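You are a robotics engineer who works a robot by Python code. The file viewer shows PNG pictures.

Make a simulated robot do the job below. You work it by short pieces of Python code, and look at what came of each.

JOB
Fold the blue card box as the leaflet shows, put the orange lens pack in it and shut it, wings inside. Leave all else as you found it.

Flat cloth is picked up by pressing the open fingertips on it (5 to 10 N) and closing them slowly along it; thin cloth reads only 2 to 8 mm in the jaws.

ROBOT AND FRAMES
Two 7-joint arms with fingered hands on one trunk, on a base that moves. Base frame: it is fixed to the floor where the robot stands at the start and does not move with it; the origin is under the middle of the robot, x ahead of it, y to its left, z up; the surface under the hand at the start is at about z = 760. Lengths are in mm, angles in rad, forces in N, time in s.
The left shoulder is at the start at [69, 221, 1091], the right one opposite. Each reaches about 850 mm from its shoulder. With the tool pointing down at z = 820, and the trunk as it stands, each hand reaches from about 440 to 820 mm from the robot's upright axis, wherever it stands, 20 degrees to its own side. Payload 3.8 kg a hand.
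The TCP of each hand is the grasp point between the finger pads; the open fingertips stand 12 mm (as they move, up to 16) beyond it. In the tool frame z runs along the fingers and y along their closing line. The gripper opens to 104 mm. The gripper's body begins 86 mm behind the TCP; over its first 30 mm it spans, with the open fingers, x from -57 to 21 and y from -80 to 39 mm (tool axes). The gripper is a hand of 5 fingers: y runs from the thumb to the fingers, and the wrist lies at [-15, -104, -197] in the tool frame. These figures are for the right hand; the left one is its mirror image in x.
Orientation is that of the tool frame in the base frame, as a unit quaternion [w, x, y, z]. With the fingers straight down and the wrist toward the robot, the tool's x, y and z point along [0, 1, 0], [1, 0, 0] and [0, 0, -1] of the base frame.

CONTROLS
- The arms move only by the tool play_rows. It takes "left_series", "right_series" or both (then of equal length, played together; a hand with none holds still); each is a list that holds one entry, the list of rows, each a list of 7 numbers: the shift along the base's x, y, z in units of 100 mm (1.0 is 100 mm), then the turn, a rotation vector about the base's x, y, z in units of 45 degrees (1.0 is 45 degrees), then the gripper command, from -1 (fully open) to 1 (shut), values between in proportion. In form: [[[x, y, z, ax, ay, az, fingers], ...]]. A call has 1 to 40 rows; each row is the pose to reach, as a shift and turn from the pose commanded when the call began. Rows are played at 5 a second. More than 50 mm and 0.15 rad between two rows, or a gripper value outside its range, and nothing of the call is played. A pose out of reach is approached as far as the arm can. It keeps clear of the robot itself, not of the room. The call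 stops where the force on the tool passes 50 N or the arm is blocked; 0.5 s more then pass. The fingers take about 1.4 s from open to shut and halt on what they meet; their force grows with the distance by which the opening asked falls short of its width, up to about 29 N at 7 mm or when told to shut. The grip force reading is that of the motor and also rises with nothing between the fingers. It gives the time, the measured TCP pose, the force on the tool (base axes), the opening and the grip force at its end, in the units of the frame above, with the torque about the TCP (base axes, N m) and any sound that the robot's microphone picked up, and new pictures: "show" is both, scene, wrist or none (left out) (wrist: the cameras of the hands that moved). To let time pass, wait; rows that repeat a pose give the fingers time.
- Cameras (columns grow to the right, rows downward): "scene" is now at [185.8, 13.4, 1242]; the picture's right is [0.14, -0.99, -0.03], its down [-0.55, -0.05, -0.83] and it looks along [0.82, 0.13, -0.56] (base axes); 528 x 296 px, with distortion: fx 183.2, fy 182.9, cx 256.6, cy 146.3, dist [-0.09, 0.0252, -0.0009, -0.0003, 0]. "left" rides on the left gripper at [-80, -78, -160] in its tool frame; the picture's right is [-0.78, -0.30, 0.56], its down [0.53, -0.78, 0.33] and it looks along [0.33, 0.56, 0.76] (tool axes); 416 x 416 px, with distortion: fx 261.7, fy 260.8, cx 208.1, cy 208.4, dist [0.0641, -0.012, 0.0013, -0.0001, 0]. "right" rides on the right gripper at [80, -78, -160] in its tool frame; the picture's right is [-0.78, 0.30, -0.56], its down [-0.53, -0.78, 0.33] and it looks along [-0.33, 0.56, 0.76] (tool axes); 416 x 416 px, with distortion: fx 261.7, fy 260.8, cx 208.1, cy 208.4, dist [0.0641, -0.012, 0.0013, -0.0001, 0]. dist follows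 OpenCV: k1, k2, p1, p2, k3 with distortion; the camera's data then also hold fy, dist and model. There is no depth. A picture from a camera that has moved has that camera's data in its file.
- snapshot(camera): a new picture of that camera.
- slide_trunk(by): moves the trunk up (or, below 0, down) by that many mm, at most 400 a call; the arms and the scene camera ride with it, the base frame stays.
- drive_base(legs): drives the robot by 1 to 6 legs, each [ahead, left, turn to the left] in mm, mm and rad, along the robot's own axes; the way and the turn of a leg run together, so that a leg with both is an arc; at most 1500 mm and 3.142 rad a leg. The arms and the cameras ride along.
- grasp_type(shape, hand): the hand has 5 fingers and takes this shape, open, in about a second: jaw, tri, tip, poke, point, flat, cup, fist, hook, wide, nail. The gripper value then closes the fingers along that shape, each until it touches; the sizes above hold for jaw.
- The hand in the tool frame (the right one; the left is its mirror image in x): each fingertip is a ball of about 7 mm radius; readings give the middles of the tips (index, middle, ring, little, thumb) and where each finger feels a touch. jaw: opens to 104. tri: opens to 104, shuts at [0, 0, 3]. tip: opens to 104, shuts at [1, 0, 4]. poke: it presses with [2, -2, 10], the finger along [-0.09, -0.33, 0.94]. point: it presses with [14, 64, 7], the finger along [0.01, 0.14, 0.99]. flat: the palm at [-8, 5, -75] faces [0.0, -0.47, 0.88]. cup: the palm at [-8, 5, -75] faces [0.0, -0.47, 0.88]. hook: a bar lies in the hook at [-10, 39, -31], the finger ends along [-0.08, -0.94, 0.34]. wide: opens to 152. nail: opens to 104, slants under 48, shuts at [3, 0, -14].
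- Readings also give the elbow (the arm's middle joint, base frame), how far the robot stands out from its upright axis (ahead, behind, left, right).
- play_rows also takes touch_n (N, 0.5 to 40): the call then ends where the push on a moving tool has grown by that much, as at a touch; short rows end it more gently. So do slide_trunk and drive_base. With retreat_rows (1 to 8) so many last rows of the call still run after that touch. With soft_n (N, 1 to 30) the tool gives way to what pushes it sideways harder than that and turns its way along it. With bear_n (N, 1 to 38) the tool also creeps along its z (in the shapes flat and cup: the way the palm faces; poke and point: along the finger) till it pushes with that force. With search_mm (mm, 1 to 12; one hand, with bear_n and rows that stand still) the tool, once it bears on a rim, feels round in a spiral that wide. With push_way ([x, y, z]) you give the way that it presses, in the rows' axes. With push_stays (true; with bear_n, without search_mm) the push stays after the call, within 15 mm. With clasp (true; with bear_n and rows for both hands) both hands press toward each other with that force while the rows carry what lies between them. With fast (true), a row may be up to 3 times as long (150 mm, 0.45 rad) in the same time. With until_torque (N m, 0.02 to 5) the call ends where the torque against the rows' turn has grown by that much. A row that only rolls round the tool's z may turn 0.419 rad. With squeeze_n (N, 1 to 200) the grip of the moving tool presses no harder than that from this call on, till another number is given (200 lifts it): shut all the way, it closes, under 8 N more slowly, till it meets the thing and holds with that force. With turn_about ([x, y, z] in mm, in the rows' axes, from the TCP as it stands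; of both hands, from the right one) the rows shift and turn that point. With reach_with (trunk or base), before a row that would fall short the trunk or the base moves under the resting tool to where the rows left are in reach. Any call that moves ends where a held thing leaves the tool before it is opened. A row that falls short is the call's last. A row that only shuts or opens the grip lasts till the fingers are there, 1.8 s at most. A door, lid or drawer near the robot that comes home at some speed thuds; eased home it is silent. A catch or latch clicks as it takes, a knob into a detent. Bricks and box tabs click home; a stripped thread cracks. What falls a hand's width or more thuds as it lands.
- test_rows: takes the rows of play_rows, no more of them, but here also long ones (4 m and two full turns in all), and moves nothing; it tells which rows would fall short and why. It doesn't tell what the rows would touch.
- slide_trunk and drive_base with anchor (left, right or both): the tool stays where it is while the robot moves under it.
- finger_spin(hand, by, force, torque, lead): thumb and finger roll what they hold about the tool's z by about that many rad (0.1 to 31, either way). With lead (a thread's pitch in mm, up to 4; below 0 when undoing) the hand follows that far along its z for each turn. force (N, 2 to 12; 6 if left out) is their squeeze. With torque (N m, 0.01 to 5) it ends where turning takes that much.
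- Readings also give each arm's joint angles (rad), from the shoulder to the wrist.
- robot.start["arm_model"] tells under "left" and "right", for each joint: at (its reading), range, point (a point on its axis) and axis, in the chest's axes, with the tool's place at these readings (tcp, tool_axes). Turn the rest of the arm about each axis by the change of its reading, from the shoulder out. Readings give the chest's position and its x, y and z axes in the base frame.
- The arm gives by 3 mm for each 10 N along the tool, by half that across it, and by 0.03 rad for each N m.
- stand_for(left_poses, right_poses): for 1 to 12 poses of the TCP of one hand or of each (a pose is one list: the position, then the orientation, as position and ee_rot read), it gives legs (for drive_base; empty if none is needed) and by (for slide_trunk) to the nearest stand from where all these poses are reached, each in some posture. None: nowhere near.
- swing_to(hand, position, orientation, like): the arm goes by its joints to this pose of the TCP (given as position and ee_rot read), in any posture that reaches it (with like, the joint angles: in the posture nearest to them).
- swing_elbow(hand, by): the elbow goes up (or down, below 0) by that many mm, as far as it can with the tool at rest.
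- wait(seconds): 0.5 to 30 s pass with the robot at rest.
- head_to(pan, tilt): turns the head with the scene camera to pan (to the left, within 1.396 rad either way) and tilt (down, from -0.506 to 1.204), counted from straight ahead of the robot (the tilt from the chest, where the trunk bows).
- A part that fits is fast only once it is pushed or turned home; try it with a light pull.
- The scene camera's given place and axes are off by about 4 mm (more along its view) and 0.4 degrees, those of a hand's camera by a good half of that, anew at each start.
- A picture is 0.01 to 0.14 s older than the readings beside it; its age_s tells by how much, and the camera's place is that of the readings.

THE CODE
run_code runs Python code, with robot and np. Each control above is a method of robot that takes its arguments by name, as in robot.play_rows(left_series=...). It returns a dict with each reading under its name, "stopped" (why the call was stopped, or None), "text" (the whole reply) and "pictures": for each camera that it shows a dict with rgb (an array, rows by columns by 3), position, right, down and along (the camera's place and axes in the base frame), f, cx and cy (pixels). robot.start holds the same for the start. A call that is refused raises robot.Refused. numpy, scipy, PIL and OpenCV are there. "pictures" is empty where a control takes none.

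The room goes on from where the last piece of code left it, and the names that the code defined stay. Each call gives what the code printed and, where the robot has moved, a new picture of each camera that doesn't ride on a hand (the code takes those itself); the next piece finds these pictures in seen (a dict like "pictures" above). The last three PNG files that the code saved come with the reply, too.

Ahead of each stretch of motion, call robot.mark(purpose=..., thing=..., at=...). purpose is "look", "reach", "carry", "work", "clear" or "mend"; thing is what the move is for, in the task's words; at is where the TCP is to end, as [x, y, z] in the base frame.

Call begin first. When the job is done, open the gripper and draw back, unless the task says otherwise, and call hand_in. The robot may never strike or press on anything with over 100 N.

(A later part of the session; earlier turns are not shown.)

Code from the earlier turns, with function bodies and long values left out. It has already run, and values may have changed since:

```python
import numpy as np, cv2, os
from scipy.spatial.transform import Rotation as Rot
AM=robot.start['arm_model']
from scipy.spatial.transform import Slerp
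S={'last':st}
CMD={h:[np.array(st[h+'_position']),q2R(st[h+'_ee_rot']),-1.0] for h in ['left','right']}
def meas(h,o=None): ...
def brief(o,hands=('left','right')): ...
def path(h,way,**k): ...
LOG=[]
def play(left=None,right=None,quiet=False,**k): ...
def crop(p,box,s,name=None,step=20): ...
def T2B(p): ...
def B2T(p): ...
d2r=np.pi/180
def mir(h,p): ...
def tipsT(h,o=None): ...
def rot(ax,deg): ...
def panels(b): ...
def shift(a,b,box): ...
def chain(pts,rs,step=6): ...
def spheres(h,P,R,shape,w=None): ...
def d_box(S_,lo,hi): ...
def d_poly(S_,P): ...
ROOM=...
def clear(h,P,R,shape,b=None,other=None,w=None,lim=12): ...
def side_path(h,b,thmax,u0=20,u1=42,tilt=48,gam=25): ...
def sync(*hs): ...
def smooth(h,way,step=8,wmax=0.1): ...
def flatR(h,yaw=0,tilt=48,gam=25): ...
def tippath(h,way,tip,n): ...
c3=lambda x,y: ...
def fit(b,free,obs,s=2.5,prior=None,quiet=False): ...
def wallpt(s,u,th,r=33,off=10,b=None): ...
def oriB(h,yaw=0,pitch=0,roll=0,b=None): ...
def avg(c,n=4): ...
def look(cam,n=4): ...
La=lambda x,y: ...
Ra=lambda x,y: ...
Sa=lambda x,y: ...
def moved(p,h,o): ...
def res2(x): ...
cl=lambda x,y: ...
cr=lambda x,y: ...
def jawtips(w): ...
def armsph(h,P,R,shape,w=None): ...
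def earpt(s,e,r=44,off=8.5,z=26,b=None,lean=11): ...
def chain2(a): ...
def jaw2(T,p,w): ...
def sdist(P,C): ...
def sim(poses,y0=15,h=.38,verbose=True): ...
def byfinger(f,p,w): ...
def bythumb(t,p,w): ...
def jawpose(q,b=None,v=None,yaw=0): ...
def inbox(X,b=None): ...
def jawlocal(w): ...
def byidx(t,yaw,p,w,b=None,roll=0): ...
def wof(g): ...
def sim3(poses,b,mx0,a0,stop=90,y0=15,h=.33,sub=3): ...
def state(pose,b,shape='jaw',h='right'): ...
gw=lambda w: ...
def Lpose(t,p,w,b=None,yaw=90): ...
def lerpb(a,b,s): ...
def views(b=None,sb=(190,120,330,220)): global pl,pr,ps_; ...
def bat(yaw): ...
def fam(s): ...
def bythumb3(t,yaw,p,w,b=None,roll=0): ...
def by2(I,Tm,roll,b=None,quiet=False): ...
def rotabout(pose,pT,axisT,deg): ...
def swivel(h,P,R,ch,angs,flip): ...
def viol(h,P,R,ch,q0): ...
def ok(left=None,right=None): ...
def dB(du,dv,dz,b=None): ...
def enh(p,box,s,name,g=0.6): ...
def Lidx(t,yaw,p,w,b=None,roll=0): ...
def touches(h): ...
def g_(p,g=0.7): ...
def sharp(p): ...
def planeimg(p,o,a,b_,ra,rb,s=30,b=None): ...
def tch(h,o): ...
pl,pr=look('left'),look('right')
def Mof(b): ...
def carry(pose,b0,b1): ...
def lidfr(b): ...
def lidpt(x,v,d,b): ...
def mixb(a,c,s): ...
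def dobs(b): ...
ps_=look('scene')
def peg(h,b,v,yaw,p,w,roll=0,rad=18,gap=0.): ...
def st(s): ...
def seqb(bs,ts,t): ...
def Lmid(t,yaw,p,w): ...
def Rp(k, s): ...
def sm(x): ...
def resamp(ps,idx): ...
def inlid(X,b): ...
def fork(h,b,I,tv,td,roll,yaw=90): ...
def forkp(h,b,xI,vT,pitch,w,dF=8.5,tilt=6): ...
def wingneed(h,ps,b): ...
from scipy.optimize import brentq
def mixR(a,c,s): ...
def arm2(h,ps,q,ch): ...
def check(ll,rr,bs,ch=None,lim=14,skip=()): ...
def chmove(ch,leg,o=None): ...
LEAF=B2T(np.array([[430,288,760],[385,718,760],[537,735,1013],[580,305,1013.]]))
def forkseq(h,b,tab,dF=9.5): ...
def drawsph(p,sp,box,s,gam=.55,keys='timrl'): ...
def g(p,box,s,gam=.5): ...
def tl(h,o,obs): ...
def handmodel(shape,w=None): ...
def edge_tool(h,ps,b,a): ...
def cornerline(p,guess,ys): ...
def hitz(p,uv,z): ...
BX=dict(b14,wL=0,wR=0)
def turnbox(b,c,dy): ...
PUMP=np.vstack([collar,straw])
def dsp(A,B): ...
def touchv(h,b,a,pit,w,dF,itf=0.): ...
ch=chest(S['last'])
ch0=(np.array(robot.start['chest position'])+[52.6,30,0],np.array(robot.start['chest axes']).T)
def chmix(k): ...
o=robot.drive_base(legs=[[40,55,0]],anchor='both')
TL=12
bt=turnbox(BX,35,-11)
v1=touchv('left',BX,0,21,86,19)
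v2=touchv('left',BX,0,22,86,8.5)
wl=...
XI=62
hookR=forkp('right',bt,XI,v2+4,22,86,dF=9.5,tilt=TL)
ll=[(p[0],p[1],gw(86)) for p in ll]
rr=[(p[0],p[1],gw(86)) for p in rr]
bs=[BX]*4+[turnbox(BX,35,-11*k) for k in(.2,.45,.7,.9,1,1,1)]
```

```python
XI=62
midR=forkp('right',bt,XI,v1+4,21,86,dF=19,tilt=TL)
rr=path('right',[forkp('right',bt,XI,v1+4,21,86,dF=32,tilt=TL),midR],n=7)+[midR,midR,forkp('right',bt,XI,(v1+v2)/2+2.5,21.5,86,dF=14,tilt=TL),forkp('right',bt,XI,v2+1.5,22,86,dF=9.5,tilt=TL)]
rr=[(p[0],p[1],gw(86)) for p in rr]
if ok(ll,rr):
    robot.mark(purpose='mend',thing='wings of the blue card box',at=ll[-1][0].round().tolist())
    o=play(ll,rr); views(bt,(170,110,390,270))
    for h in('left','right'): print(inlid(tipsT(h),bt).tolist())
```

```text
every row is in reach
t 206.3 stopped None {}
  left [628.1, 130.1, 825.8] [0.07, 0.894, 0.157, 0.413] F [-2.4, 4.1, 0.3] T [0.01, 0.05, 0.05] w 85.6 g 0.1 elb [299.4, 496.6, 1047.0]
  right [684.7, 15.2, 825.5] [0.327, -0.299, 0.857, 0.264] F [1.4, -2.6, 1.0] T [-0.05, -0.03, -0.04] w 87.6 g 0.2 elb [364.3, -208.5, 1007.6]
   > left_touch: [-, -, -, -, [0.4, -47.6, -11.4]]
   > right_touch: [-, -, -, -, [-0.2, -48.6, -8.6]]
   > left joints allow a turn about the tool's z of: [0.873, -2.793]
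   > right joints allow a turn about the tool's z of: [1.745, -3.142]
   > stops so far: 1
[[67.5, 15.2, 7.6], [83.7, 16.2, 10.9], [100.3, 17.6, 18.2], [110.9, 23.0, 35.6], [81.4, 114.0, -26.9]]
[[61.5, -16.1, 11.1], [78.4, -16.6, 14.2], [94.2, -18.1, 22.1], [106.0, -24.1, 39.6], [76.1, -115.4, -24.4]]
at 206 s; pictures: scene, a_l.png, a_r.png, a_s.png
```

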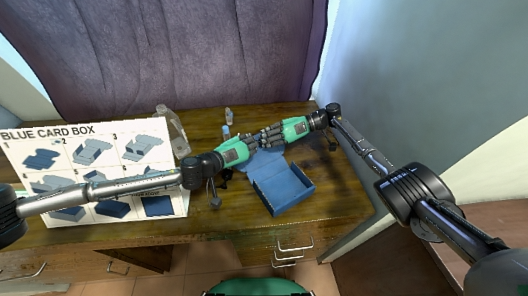

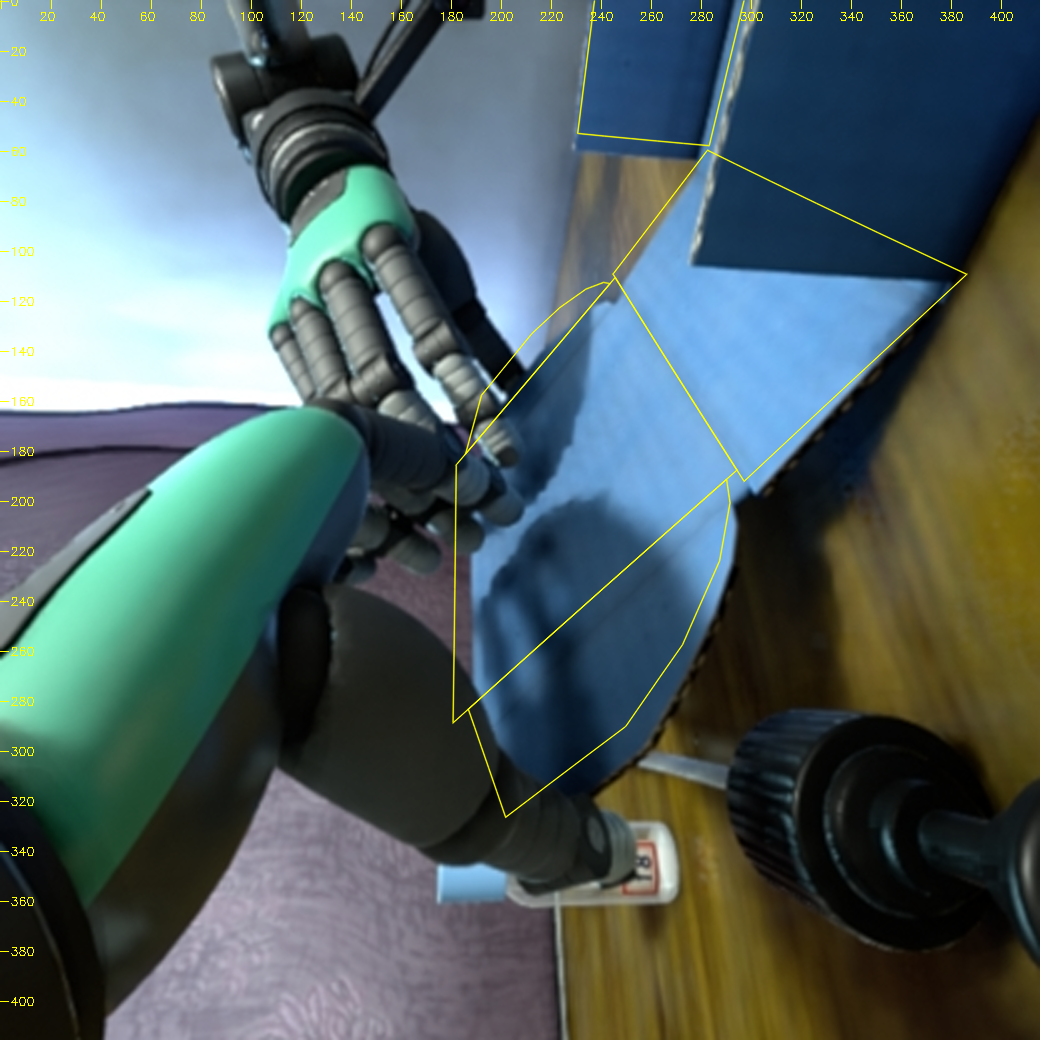

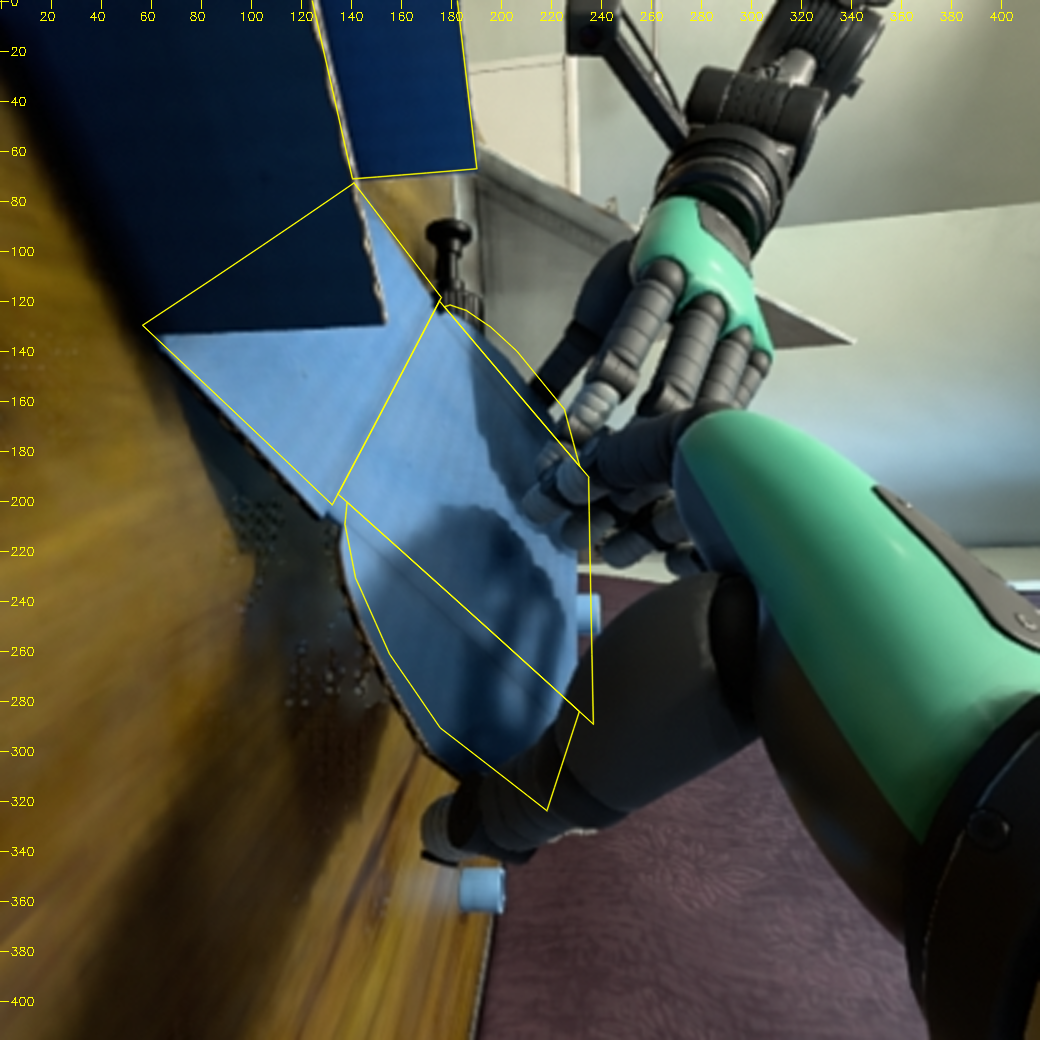

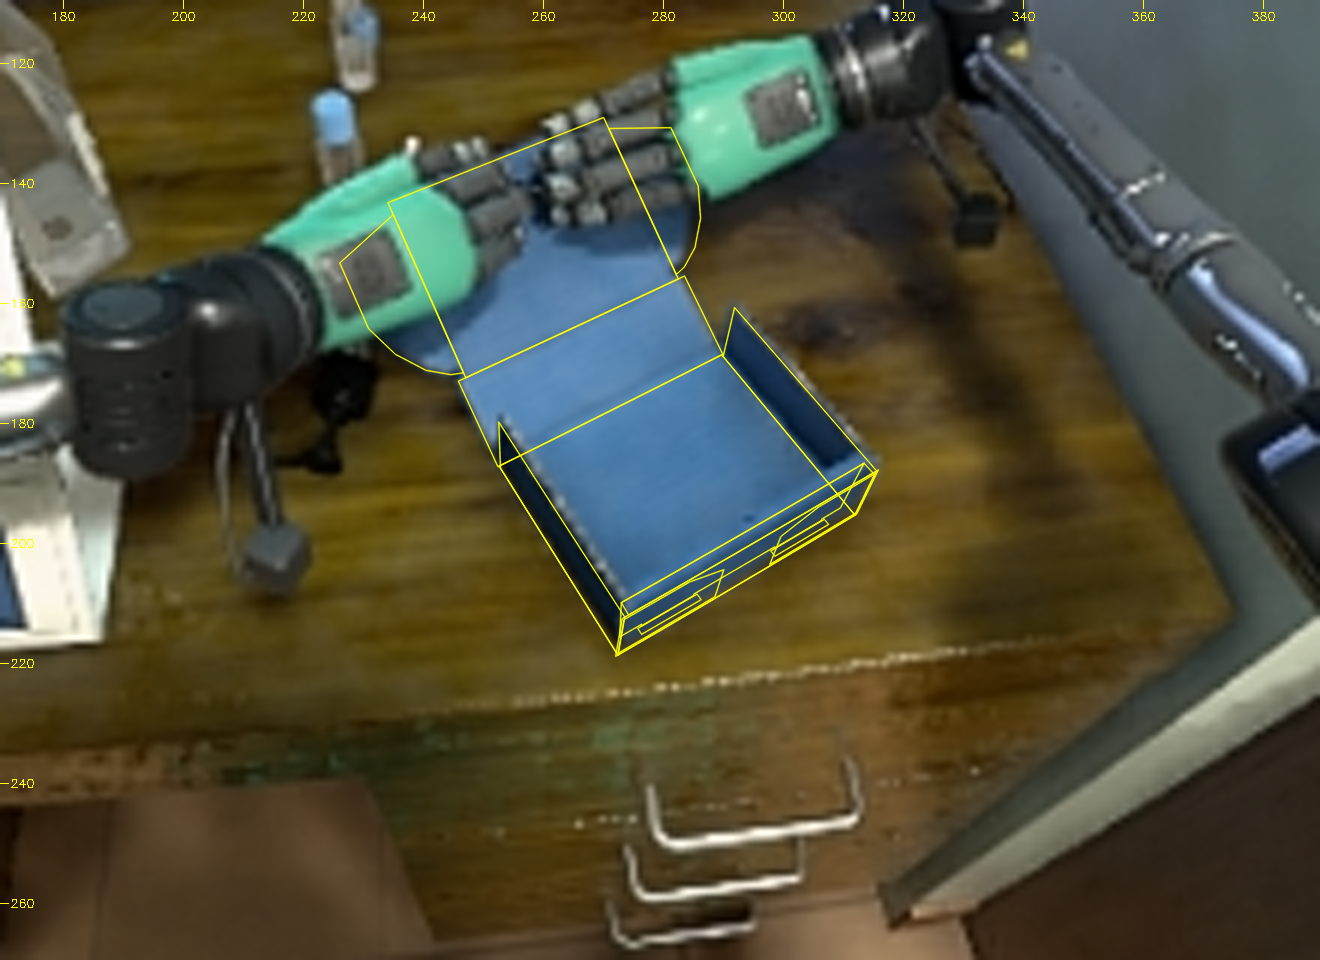

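```python
obs=[(pl,'wL',3,(642,762)),(pl,'sR',2,(574,151)),(pl,'sL',2,(691,265)),(pl,'sR',1,(698,160)),(pl,'b',2,(760,497)),(pl,'sL',1,(953,283)),(pl,'b',3,(616,300)),(pl,'l',(2,3),(471,560)),(pl,'l',(2,3),(473,660)),(pl,'wL',(2,3),(600,790)),
(pr,'wR',3,(427,748)),(pr,'wR',(2,3),(458,775)),(pr,'b',3,(321,518)),(pr,'sR',2,(385,325)),(pr,'sR',1,(155,335)),(pr,'sL',2,(477,170)),(pr,'l',(2,3),(577,560)),(pr,'l',(2,3),(578,650))]
b15=fit(dict(bt,b=26,l=2),['u','v','yaw','b','l','wL','wR'],obs,prior={'wL':3,'wR':3})
views(b15,(170,110,390,270))
for h in('left','right'): print(inlid(tipsT(h),b15).tolist(),S['last'][h+'_fingertips'][4],S['last'][h+'_fingertips'][0])
for q in LOG[-3:]: print(q['left_gripper_width'],q['left_fingertips'][4],q['left_fingertips'][0],q['right_gripper_width'],q['right_fingertips'][4],q['right_fingertips'][0])
for h in('left','right'):
    P,R=meas(h); print(inlid(B2T(P+R.apply(S['last'][h+'_touch'][4])),b15))
```

```text
{'u': 49.5, 'v': -44.1, 'yaw': 23.7, 'sL': np.float64(90.0), 'sR': np.float64(90.0), 'eL': np.float64(90.0), 'eR': np.float64(90.0), 'f': np.float64(90.0), 't': np.float64(90.0), 'i': np.float64(90.0), 'b': 25.3, 'l': 7.0, 'wL': -0.7, 'wR': -1.0, 'tilt': 0, 'z': 0, 'roll': 0} res [2.4, -5.1, 0.8, -0.8, 3.3, 0.5, 3.2, 0.4, -1.1, 2.9, 3.4, -0.3, 1.8, -2.7, 0.3, 0.4, 1.1, -1.4, -1.5, -1.3, 1.3, 3.1, -0.3, 0.7, -0.8, 1.4, 0.4, 3.0, -0.4, -1.0]
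[[64.6, 13.8, 15.9], [80.7, 14.7, 19.6], [97.1, 16.0, 27.3], [107.3, 21.4, 44.8], [80.1, 112.3, -18.8]] [0.1, -54.9, 1.7] [-6.0, 50.5, 4.0]
[[58.1, -17.4, 19.5], [75.0, -18.0, 22.9], [90.6, -19.7, 31.2], [102.0, -25.6, 49.0], [72.7, -117.1, -15.1]] [-0.4, -55.9, 2.4] [6.4, 50.4, 3.8]
80.3 [0.6, -47.5, 3.1] [-6.5, 47.4, 4.1] 79.0 [-0.2, -48.3, 2.7] [5.6, 46.7, 3.4]
80.4 [-0.1, -48.1, 2.4] [-6.5, 47.4, 4.1] 79.0 [-0.2, -48.3, 2.7] [5.6, 46.7, 3.4]
85.6 [0.1, -54.9, 1.7] [-6.0, 50.5, 4.0] 87.6 [-0.4, -55.9, 2.4] [6.4, 50.4, 3.8]
[ 76.9 110.4  -4.3]
[  69.5 -114.2   -2.7]
at 206 s; pictures: a_l.png, a_r.png, a_s.png
```

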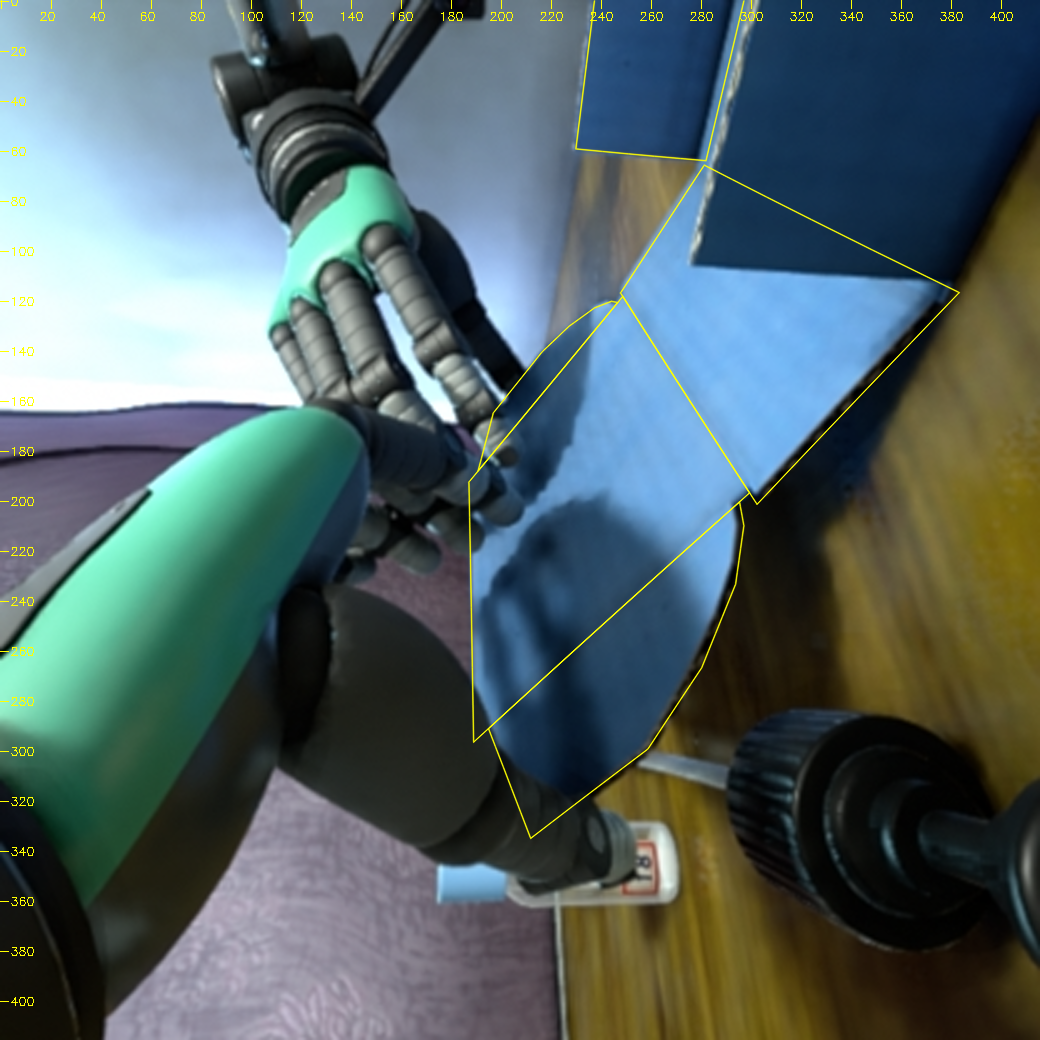

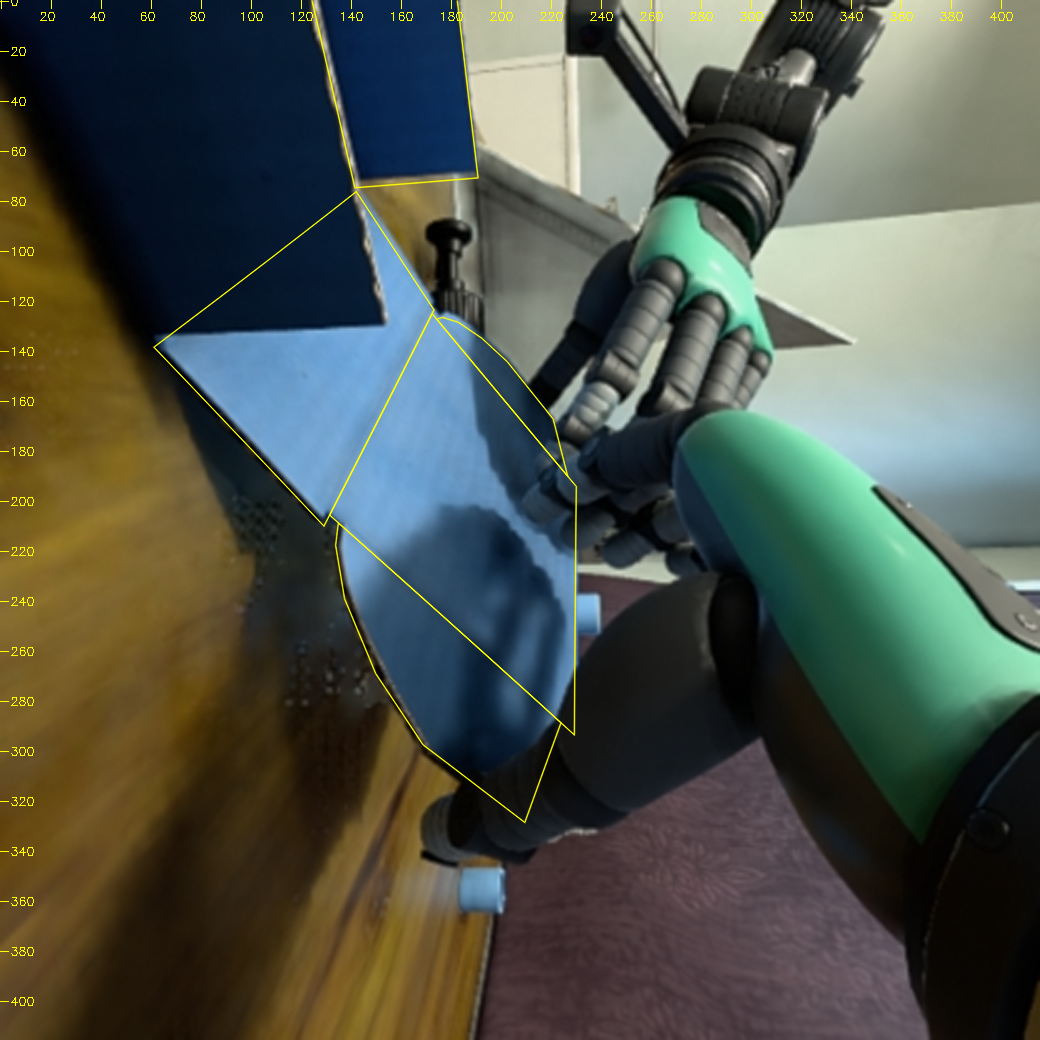

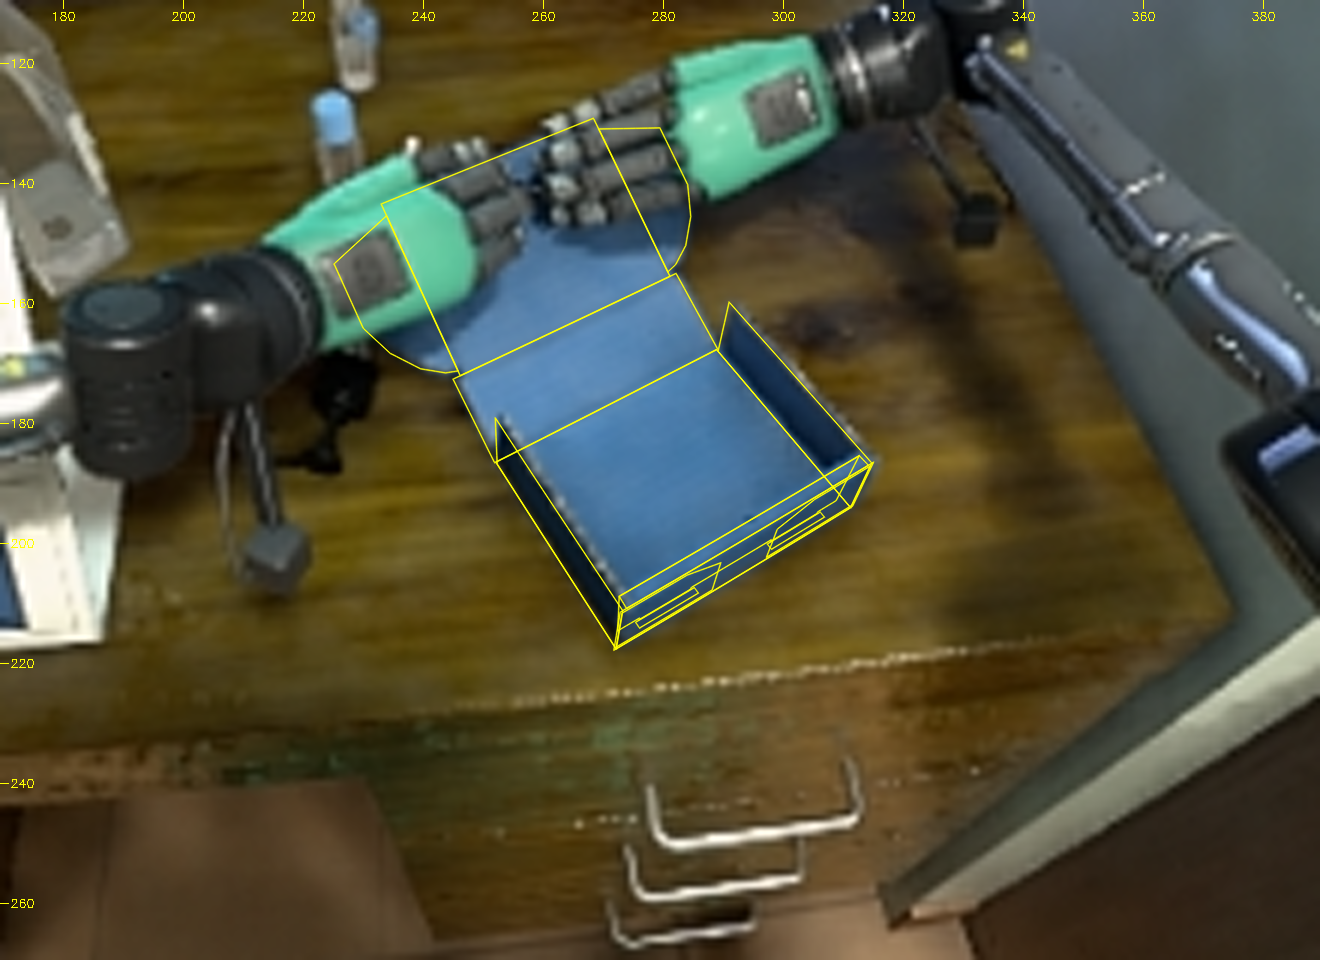

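```python
bv=dict(b15,b=33,l=7,wL=0,wR=0); d_=rot([0,0,1],bv['yaw'])@[0,-1.5,0]; bv['u']+=d_[0]; bv['v']+=d_[1]
def matpt(w,el):
    m=handmodel('jaw',w); yt=8+w/2; de=np.arctan((11-.085*w)/19); return np.array([0,-yt-el*np.sin(de)+7.9*np.cos(de),2.5-el*np.cos(de)-7.9*np.sin(de)])
def noslip(h,b,xc,a,w,el,itf,roll=-45.6,dF=8.2):
    s=1 if h=='left' else -1; o,A=lidfr(b); E=o+A@[xc,s*(72.4+39*np.cos(a*d2r)+1.5*np.sin(a*d2r)-itf),39*np.sin(a*d2r)-1.5*np.cos(a*d2r)]
    c=mir(h,matpt(w,el)); I=mir(h,handmodel('jaw',w)['i'][-1,:3])
    def mk(p): R=oriB(h,90,p,roll,b=b); return T2B(E)-R.apply(c),R
    p=brentq(lambda p:((B2T(mk(p)[0]+mk(p)[1].apply(I))-o)@A)[2]-dF,-40,45); P,R=mk(p); return (P,R,gw(w)),p
tab=((0,78,12,3.6),(6,74,12,4),(13,70,12,4),(21,65,12,4),(30,58,12,3.8),(40,50,12.5,3.4),(50,42,14,2.8),(60,34,16,2.2),(69,26,18,1.8),(77,20,20,1.5),(82,16,21,1.2))
FP={h:[noslip(h,bv,xc,a,w,el,itf) for a,w,el,itf in tab] for h,xc in(('left',76.5),('right',70))}
for (ps,p),t in zip(FP['left'],tab): print(t,round(p,1),edge_tool('left',ps,bv,t[0]),inlid(B2T(ps[0]+ps[1].apply(mir('left',handmodel('jaw',t[1])['i'][-1,:3]))),bv))
ll,rr=[[x[0] for x in FP[h]] for h in('left','right')]
ll=[(.5*(CMD['left'][0]+ll[0][0]),mixR(CMD['left'][1],ll[0][1],.5),gw(82))]+ll; rr=[(.5*(CMD['right'][0]+rr[0][0]),mixR(CMD['right'][1],rr[0][1],.5),gw(82))]+rr
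check(ll,rr,[bv]+[dict(bv,wL=t[0],wR=t[0]) for t in tab],lim=16,skip=('l',)); okk=ok(ll,rr)
for h in('left','right'): print('cmd now',inlid(B2T(CMD[h][0]+CMD[h][1].apply(mir(h,matpt(86,12)))),b15))
```

```text
(0, 78, 12, 3.6) 16.2 (array([  1.5, -45.1, -13.3]), array([ 77.9, 108.9, -15.8]), np.float64(36.5), np.float64(-15.8)) [69.5 19.2  8.2]
(6, 74, 12, 4) 14.2 (array([  1.5, -43.6, -13.3]), array([ 77.9, 108.7, -11.7]), np.float64(34.9), np.float64(-15.4)) [69.9 22.1  8.2]
(13, 70, 12, 4) 11.5 (array([  1.5, -41.8, -13.2]), array([ 77.9, 108.5,  -6.9]), np.float64(33.6), np.float64(-14.8)) [70.4 24.9  8.2]
(21, 65, 12, 4) 8.4 (array([  1.5, -39.5, -13. ]), array([ 77.9, 107.6,  -1.6]), np.float64(32.3), np.float64(-14.1)) [70.9 28.2  8.2]
(30, 58, 12, 3.8) 4.7 (array([  1.5, -36.1, -12.7]), array([ 77.9, 105.9,   4.2]), np.float64(31.1), np.float64(-13.1)) [71.5 33.   8.2]
(40, 50, 12.5, 3.4) 0.5 (array([  1.5, -32.2, -13. ]), array([ 77.9, 103. ,   9.5]), np.float64(29.5), np.float64(-12.4)) [72.  38.   8.2]
(50, 42, 14, 2.8) -3.2 (array([  1.6, -28.4, -14.1]), array([78. , 99. , 13.2]), np.float64(27.2), np.float64(-11.9)) [72.5 42.1  8.2]
(60, 34, 16, 2.2) -6.4 (array([  1.8, -25. , -15.8]), array([78.2, 94. , 15.5]), np.float64(24.2), np.float64(-11.0)) [72.9 45.4  8.2]
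(69, 26, 18, 1.8) -9.1 (array([  1.9, -21.8, -17.4]), array([78.4, 88.7, 16.5]), np.float64(21.2), np.float64(-9.3)) [73.2 48.4  8.2]
(77, 20, 20, 1.5) -10.5 (array([  2.1, -19.8, -19.1]), array([78.6, 83.4, 16.4]), np.float64(18.5), np.float64(-7.0)) [73.4 49.2  8.2]
(82, 16, 21, 1.2) -11.4 (array([  2.2, -18.2, -19.9]), array([78.7, 80.1, 16.2]), np.float64(17.1), np.float64(-5.4)) [73.4 50.   8.2]
0  | l [233. 104.  73.] st7 0.05 e0 t-wL:-0.3 t-pump:12.7 | r [279. -15.  69.] st6 0.05 e0 t-wR:-0.2 | LR 19 m-m
1  | l [230. 104.  79.] st7 0.05 e0 t-wL:-3.8 | r [278. -16.  75.] st6 0.05 e0 t-wR:-3.8 | LR 20 m-m
2  | l [229. 105.  81.] st2 0.03 e0 t-wL:-4.0 | r [277. -18.  76.] st2 0.03 e0 t-wR:-4.0 | LR 22 m-m
3  | l [227. 105.  83.] st3 0.05 e0 t-wL:-4.0 | r [276. -19.  78.] st3 0.05 e0 t-wR:-4.0 | LR 21 m-m
4  | l [225. 106.  85.] st3 0.06 e0 t-wL:-3.9 | r [275. -21.  81.] st3 0.06 e0 t-wR:-3.9 | LR 20 m-m
5  | l [223. 106.  87.] st3 0.06 e0 t-wL:-3.6 | r [274. -23.  83.] st3 0.06 e0 t-wR:-3.6 | LR 19 m-m
6  | l [222. 106.  89.] st3 0.07 e0 t-wL:-3.2 | r [273. -24.  85.] st3 0.07 e0 t-wR:-3.2 | LR 17 m-m
7  | l [221. 106.  91.] st2 0.06 e0 t-wL:-2.6 | r [272. -24.  87.] st2 0.06 e0 t-wR:-2.6 | LR 15 m-m
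8  | l [221. 105.  92.] st2 0.06 e0 t-wL:-1.9 | r [271. -23.  88.] st2 0.06 e0 t-wR:-1.9 | LR 12 m-m
9  | l [221. 103.  92.] st1 0.05 e0 t-wL:-1.6 | r [271. -22.  88.] st1 0.05 e0 t-wR:-1.6 | LR 9 m-m
10  | l [222. 101.  92.] st2 0.02 e0 t-wL:-1.6 | r [270. -20.  88.] st2 0.02 e0 t-wR:-1.6 | LR 4 m-m
11  | l [223. 100.  92.] st1 0.02 e0 t-wL:-2.8 | r [270. -19.  88.] st1 0.02 e0 t-wR:-2.8 | LR 2 m-m
every row is in reach
cmd now [ 75.8 107.3  -3. ]
cmd now [  68.8 -111.4   -1.9]
at 206 s; pictures: scene
```

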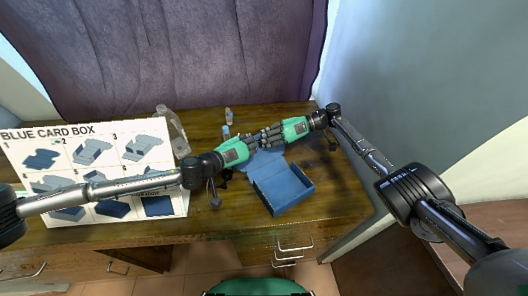

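```python
robot.mark(purpose='work',thing='wings of the blue card box',at=ll[10][0].round().tolist())
o=play(ll[:6],rr[:6]); views(dict(bv,wL=30,wR=30),(170,110,390,270))
for h in('left','right'): print(inlid(tipsT(h),bv).tolist(),o[h+'_fingertips'][4])
```

```text
(cmd reset to measured) left
(cmd reset to measured) right
t 208.6 stopped stopped in row 6 (right hand): the held thing left the tool; the commanded pose is now the measured one {}
  left [614.8, 129.2, 846.0] [-0.064, 0.894, 0.221, 0.384] F [0.1, -0.3, 0.5] T [-0.05, -0.01, -0.02] w 56.6 g 0.0 elb [339.6, 472.8, 1068.7]
  right [679.1, 5.3, 841.7] [0.362, -0.252, 0.887, 0.137] F [-0.3, 0.2, 0.6] T [0.02, 0.0, -0.02] w 71.5 g 0.1 elb [322.2, -267.5, 982.0]
   > left_touch: [[-9.2, 39.5, 11.8], -, -, -, [-0.2, -31.1, -9.0]]
   > left joints allow a turn about the tool's z of: [3.84, -2.967]
   > right joints allow a turn about the tool's z of: [1.396, -3.491]
   > stops so far: 1
   > stopped in row 6 (right hand): the held thing left the tool; the commanded pose is now the measured one
[[70.4, 32.7, 6.9], [88.0, 33.2, 9.0], [104.1, 33.2, 14.2], [117.4, 31.8, 27.9], [77.6, 103.6, 3.3]] [0.4, -34.6, 2.9]
[[62.7, -24.7, 9.4], [80.9, -34.5, 9.3], [95.5, -34.0, 14.5], [109.8, -33.9, 27.2], [70.6, -122.1, 4.5]] [-0.9, -52.2, 0.6]
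at 209 s; pictures: scene, a_l.png, a_r.png, a_s.png
```

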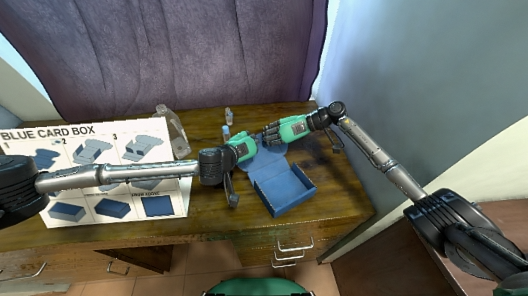

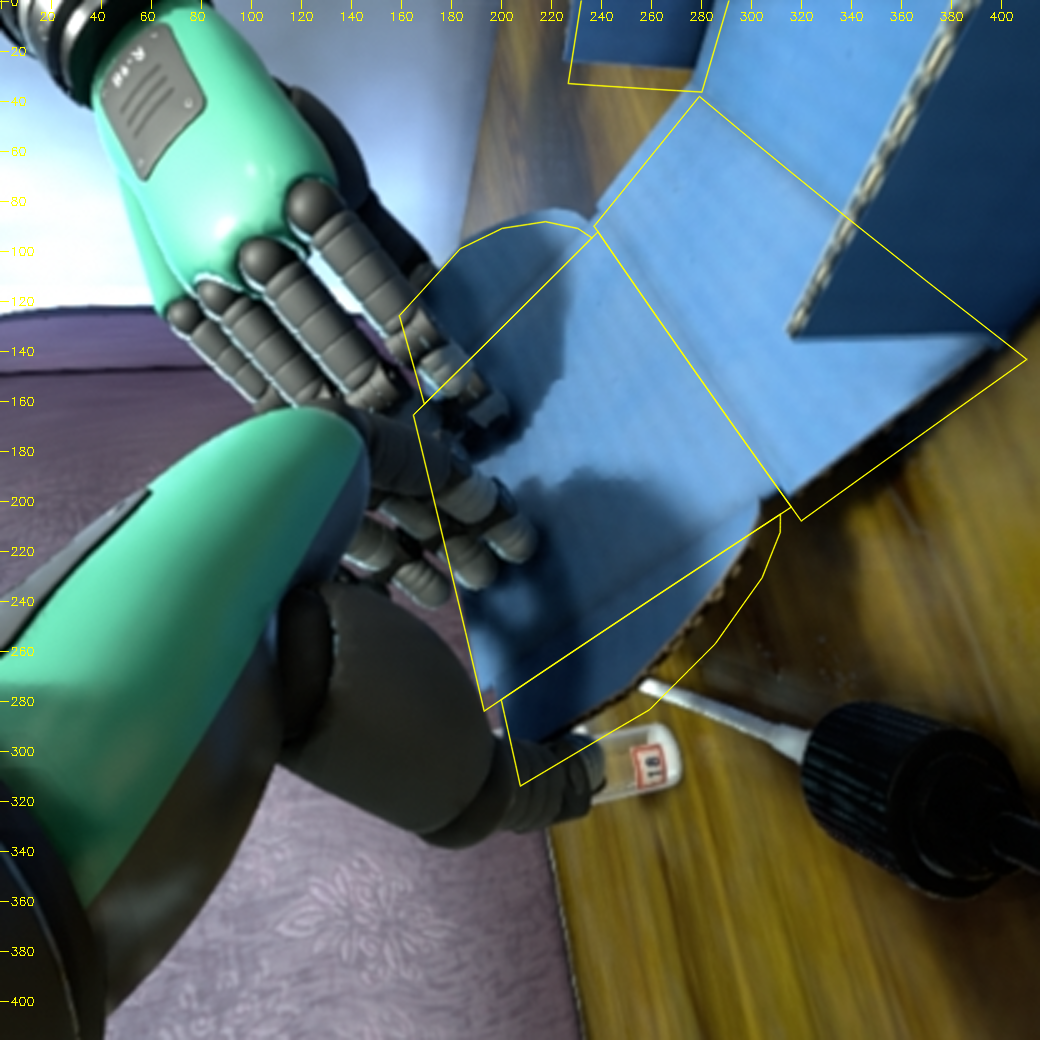

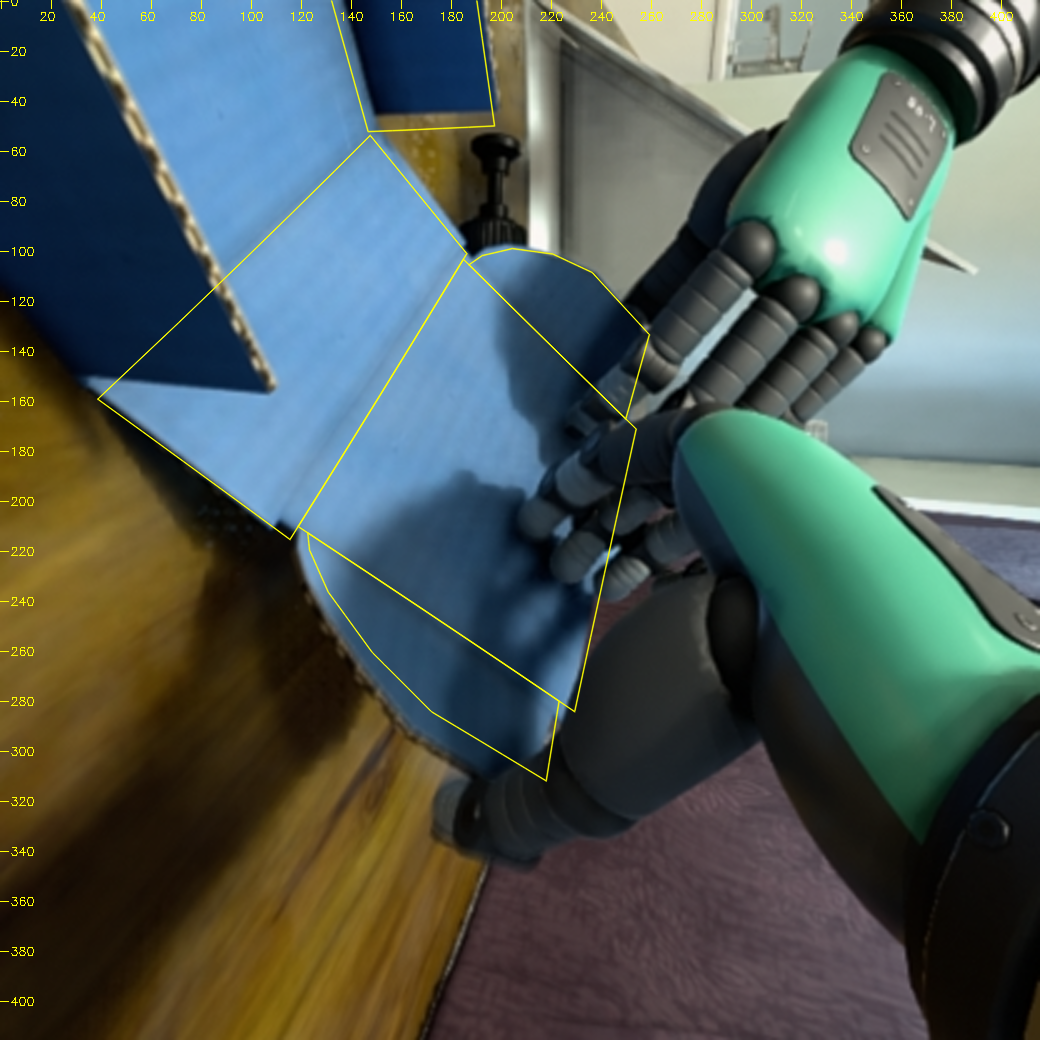

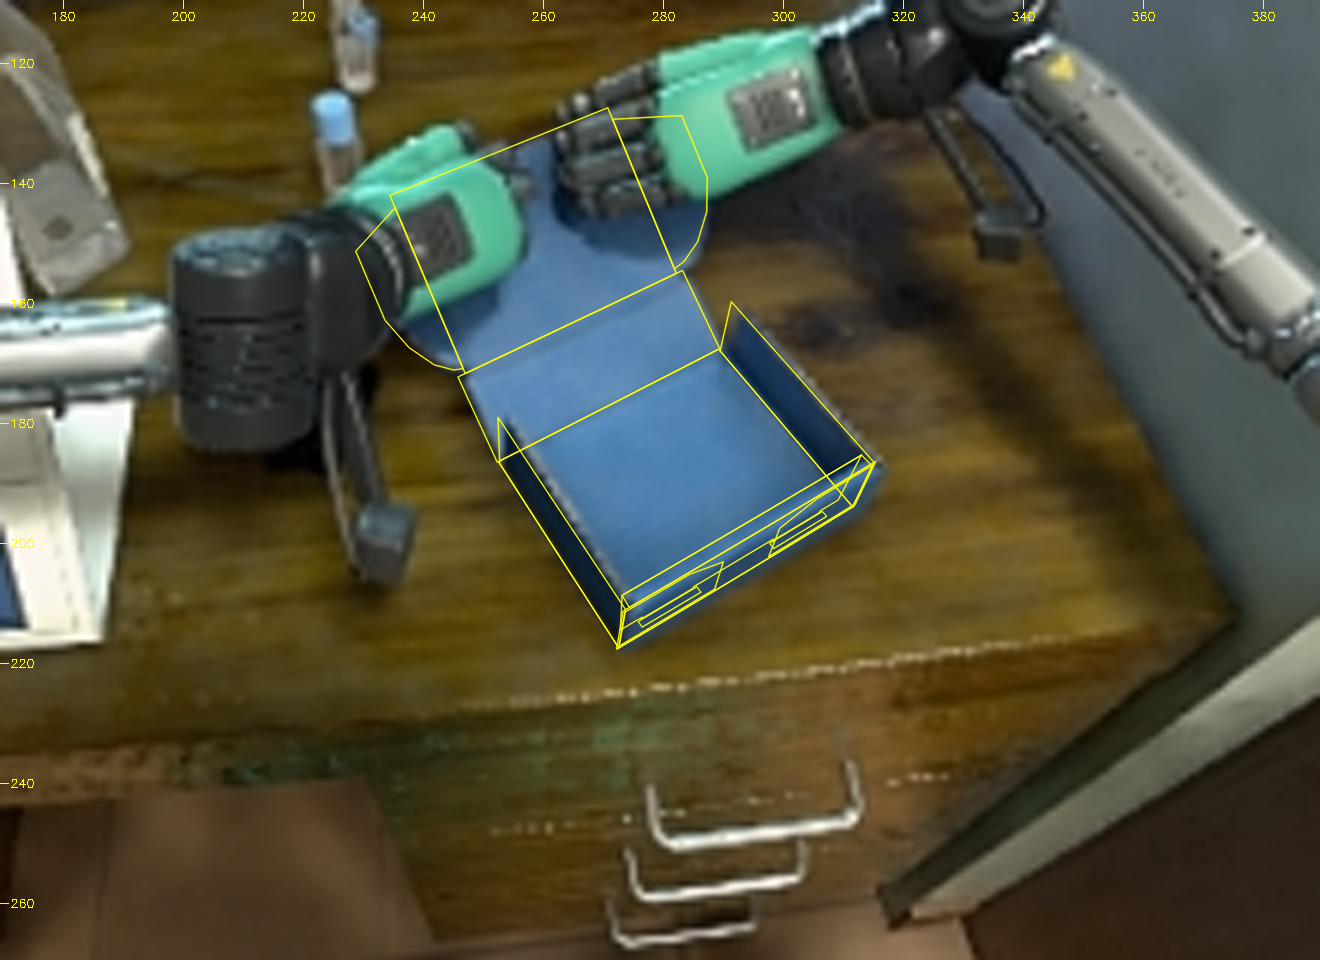

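```python
print(o['text'][:2200])
obs=[(pl,'wL',3,(643,686)),(pl,'sR',2,(563,61)),(pl,'sL',2,(792,336)),(pl,'sR',1,(688,67)),(pl,'b',2,(778,494)),(pl,'sL',1,(1003,337)),(pl,'b',3,(596,212)),(pl,'wL',(2,3),(570,727)),(pl,'wR',3,(460,252)),
(pr,'wR',3,(410,733)),(pr,'wR',(2,3),(470,772)),(pr,'b',3,(276,527)),(pr,'sR',2,(273,391)),(pr,'sR',1,(80,376)),(pr,'sL',2,(492,110)),(pr,'sL',1,(374,114)),(pr,'wL',3,(596,272)),(pr,'wL',(2,3),(632,308)),(pr,'l',(2,3),(583,630))]
b16=fit(dict(bv,wL=30,wR=22),['u','v','yaw','b','l','wL','wR','z','tilt','roll'],obs,prior={'z':1,'tilt':1,'roll':1})
views(b16,(170,110,390,270))
for h in('left','right'): print(inlid(tipsT(h),b16).tolist(),S['last'][h+'_fingertips'])
```

```text
time: 208.6
left_position: [614.8, 129.2, 846.0]
left_ee_rot: [-0.064, 0.894, 0.221, 0.384]
left_force: [0.1, -0.3, 0.5]
left_torque: [-0.05, -0.01, -0.02]
left_gripper_width: 56.6
left_grip_force: 0.0
left_shape: jaw
left_fingertips: [[-6.3, 36.5, 4.3], [11.5, 35.9, 3.9], [28.0, 36.2, 0.3], [42.6, 38.5, -11.8], [0.4, -34.6, 2.9]]
left_touch: [[-9.2, 39.5, 11.8], -, -, -, [-0.2, -31.1, -9.0]]
left_joint angles: [1.255, 0.759, -1.66, 2.005, 0.077, -0.925, 0.415]
left_elbow: [339.6, 472.8, 1068.7]
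right_position: [679.1, 5.3, 841.7]
right_ee_rot: [0.362, -0.252, 0.887, 0.137]
right_force: [-0.3, 0.2, 0.6]
right_torque: [0.02, 0.0, -0.02]
right_gripper_width: 71.5
right_grip_force: 0.1
right_shape: jaw
right_fingertips: [[6.7, 45.2, 3.1], [-11.5, 35.4, 4.2], [-26.5, 36.2, 0.4], [-41.9, 37.3, -10.9], [-0.9, -52.2, 0.6]]
right_joint angles: [0.827, 0.48, -0.67, 1.26, -1.471, 1.155, 0.955]
right_elbow: [322.2, -267.5, 982.0]
left joints allow a turn about the tool's z of: [3.84, -2.967]
right joints allow a turn about the tool's z of: [1.396, -3.491]
trunk travel left (down, up): [-246.0, 210.0]
robot x, y, heading: [86.8, 71.8, -0.005]
stands out: [638.0, 378.0, 463.0, 417.0]
chest position: [89.5, 71.9, 1174.4]
chest axes: [[0.9931, -0.0011, -0.1172], [0.0012, 1.0, 0.0], [0.1172, -0.0001, 0.9931]]
head pan, tilt: [0.0, 0.721]
stops so far: 1
stopped in row 6 (right hand): the held thing left the tool; the commanded pose is now the measured one
{'u': 46.4, 'v': -48.5, 'yaw': 23.0, 'sL': np.float64(90.0), 'sR': np.float64(90.0), 'eL': np.float64(90.0), 'eR': np.float64(90.0), 'f': np.float64(90.0), 't': np.float64(90.0), 'i': np.float64(90.0), 'b': 30.0, 'l': 6.3, 'wL': 29.9, 'wR': 25.7, 'tilt': 1.0, 'z': 1.4, 'roll': 1.2} res [-5.7, 1.8, -0.1, -2.4, 1.1, -2.1, 4.4, 1.0, 2.8, 3.5, 3.6, -4.0, -1.4, -1.1, 0.1, 2.0, -5.4, -0.7, -0.6, -0.4, 0.6, 4.9, 1.3, 0.6, -0.6, 1.0, 4.7, 1.4, 0.4, 3.2, 0.5, 2.1, 2.6, 0.6]
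[[70.9, 38.2, 6.0], [88.4, 39.2, 9.0], [104.2, 39.6, 14.9], [116.9, 38.6, 29.2], [76.7, 109.2, 2.1]] [[-6.3, 36.5, 4.3], [11.5, 35.9, 3.9], [28.0, 36.2, 0.3], [42.6, 38.5, -11.8], [0.4, -34.6, 2.9]]
[[64.3, -19.4, 8.7], [82.8, -28.7, 9.5], [97.1, -27.9, 15.4], [110.8, -27.4, 28.8], [74.6, -116.5, 5.1]] [[6.7, 45.2, 3.1], [-11.5, 35.4, 4.2], [-26.5, 36.2, 0.4], [-41.9, 37.3, -10.9], [-0.9, -52.2, 0.6]]
at 210 s; pictures: a_l.png, a_r.png, a_s.png
```

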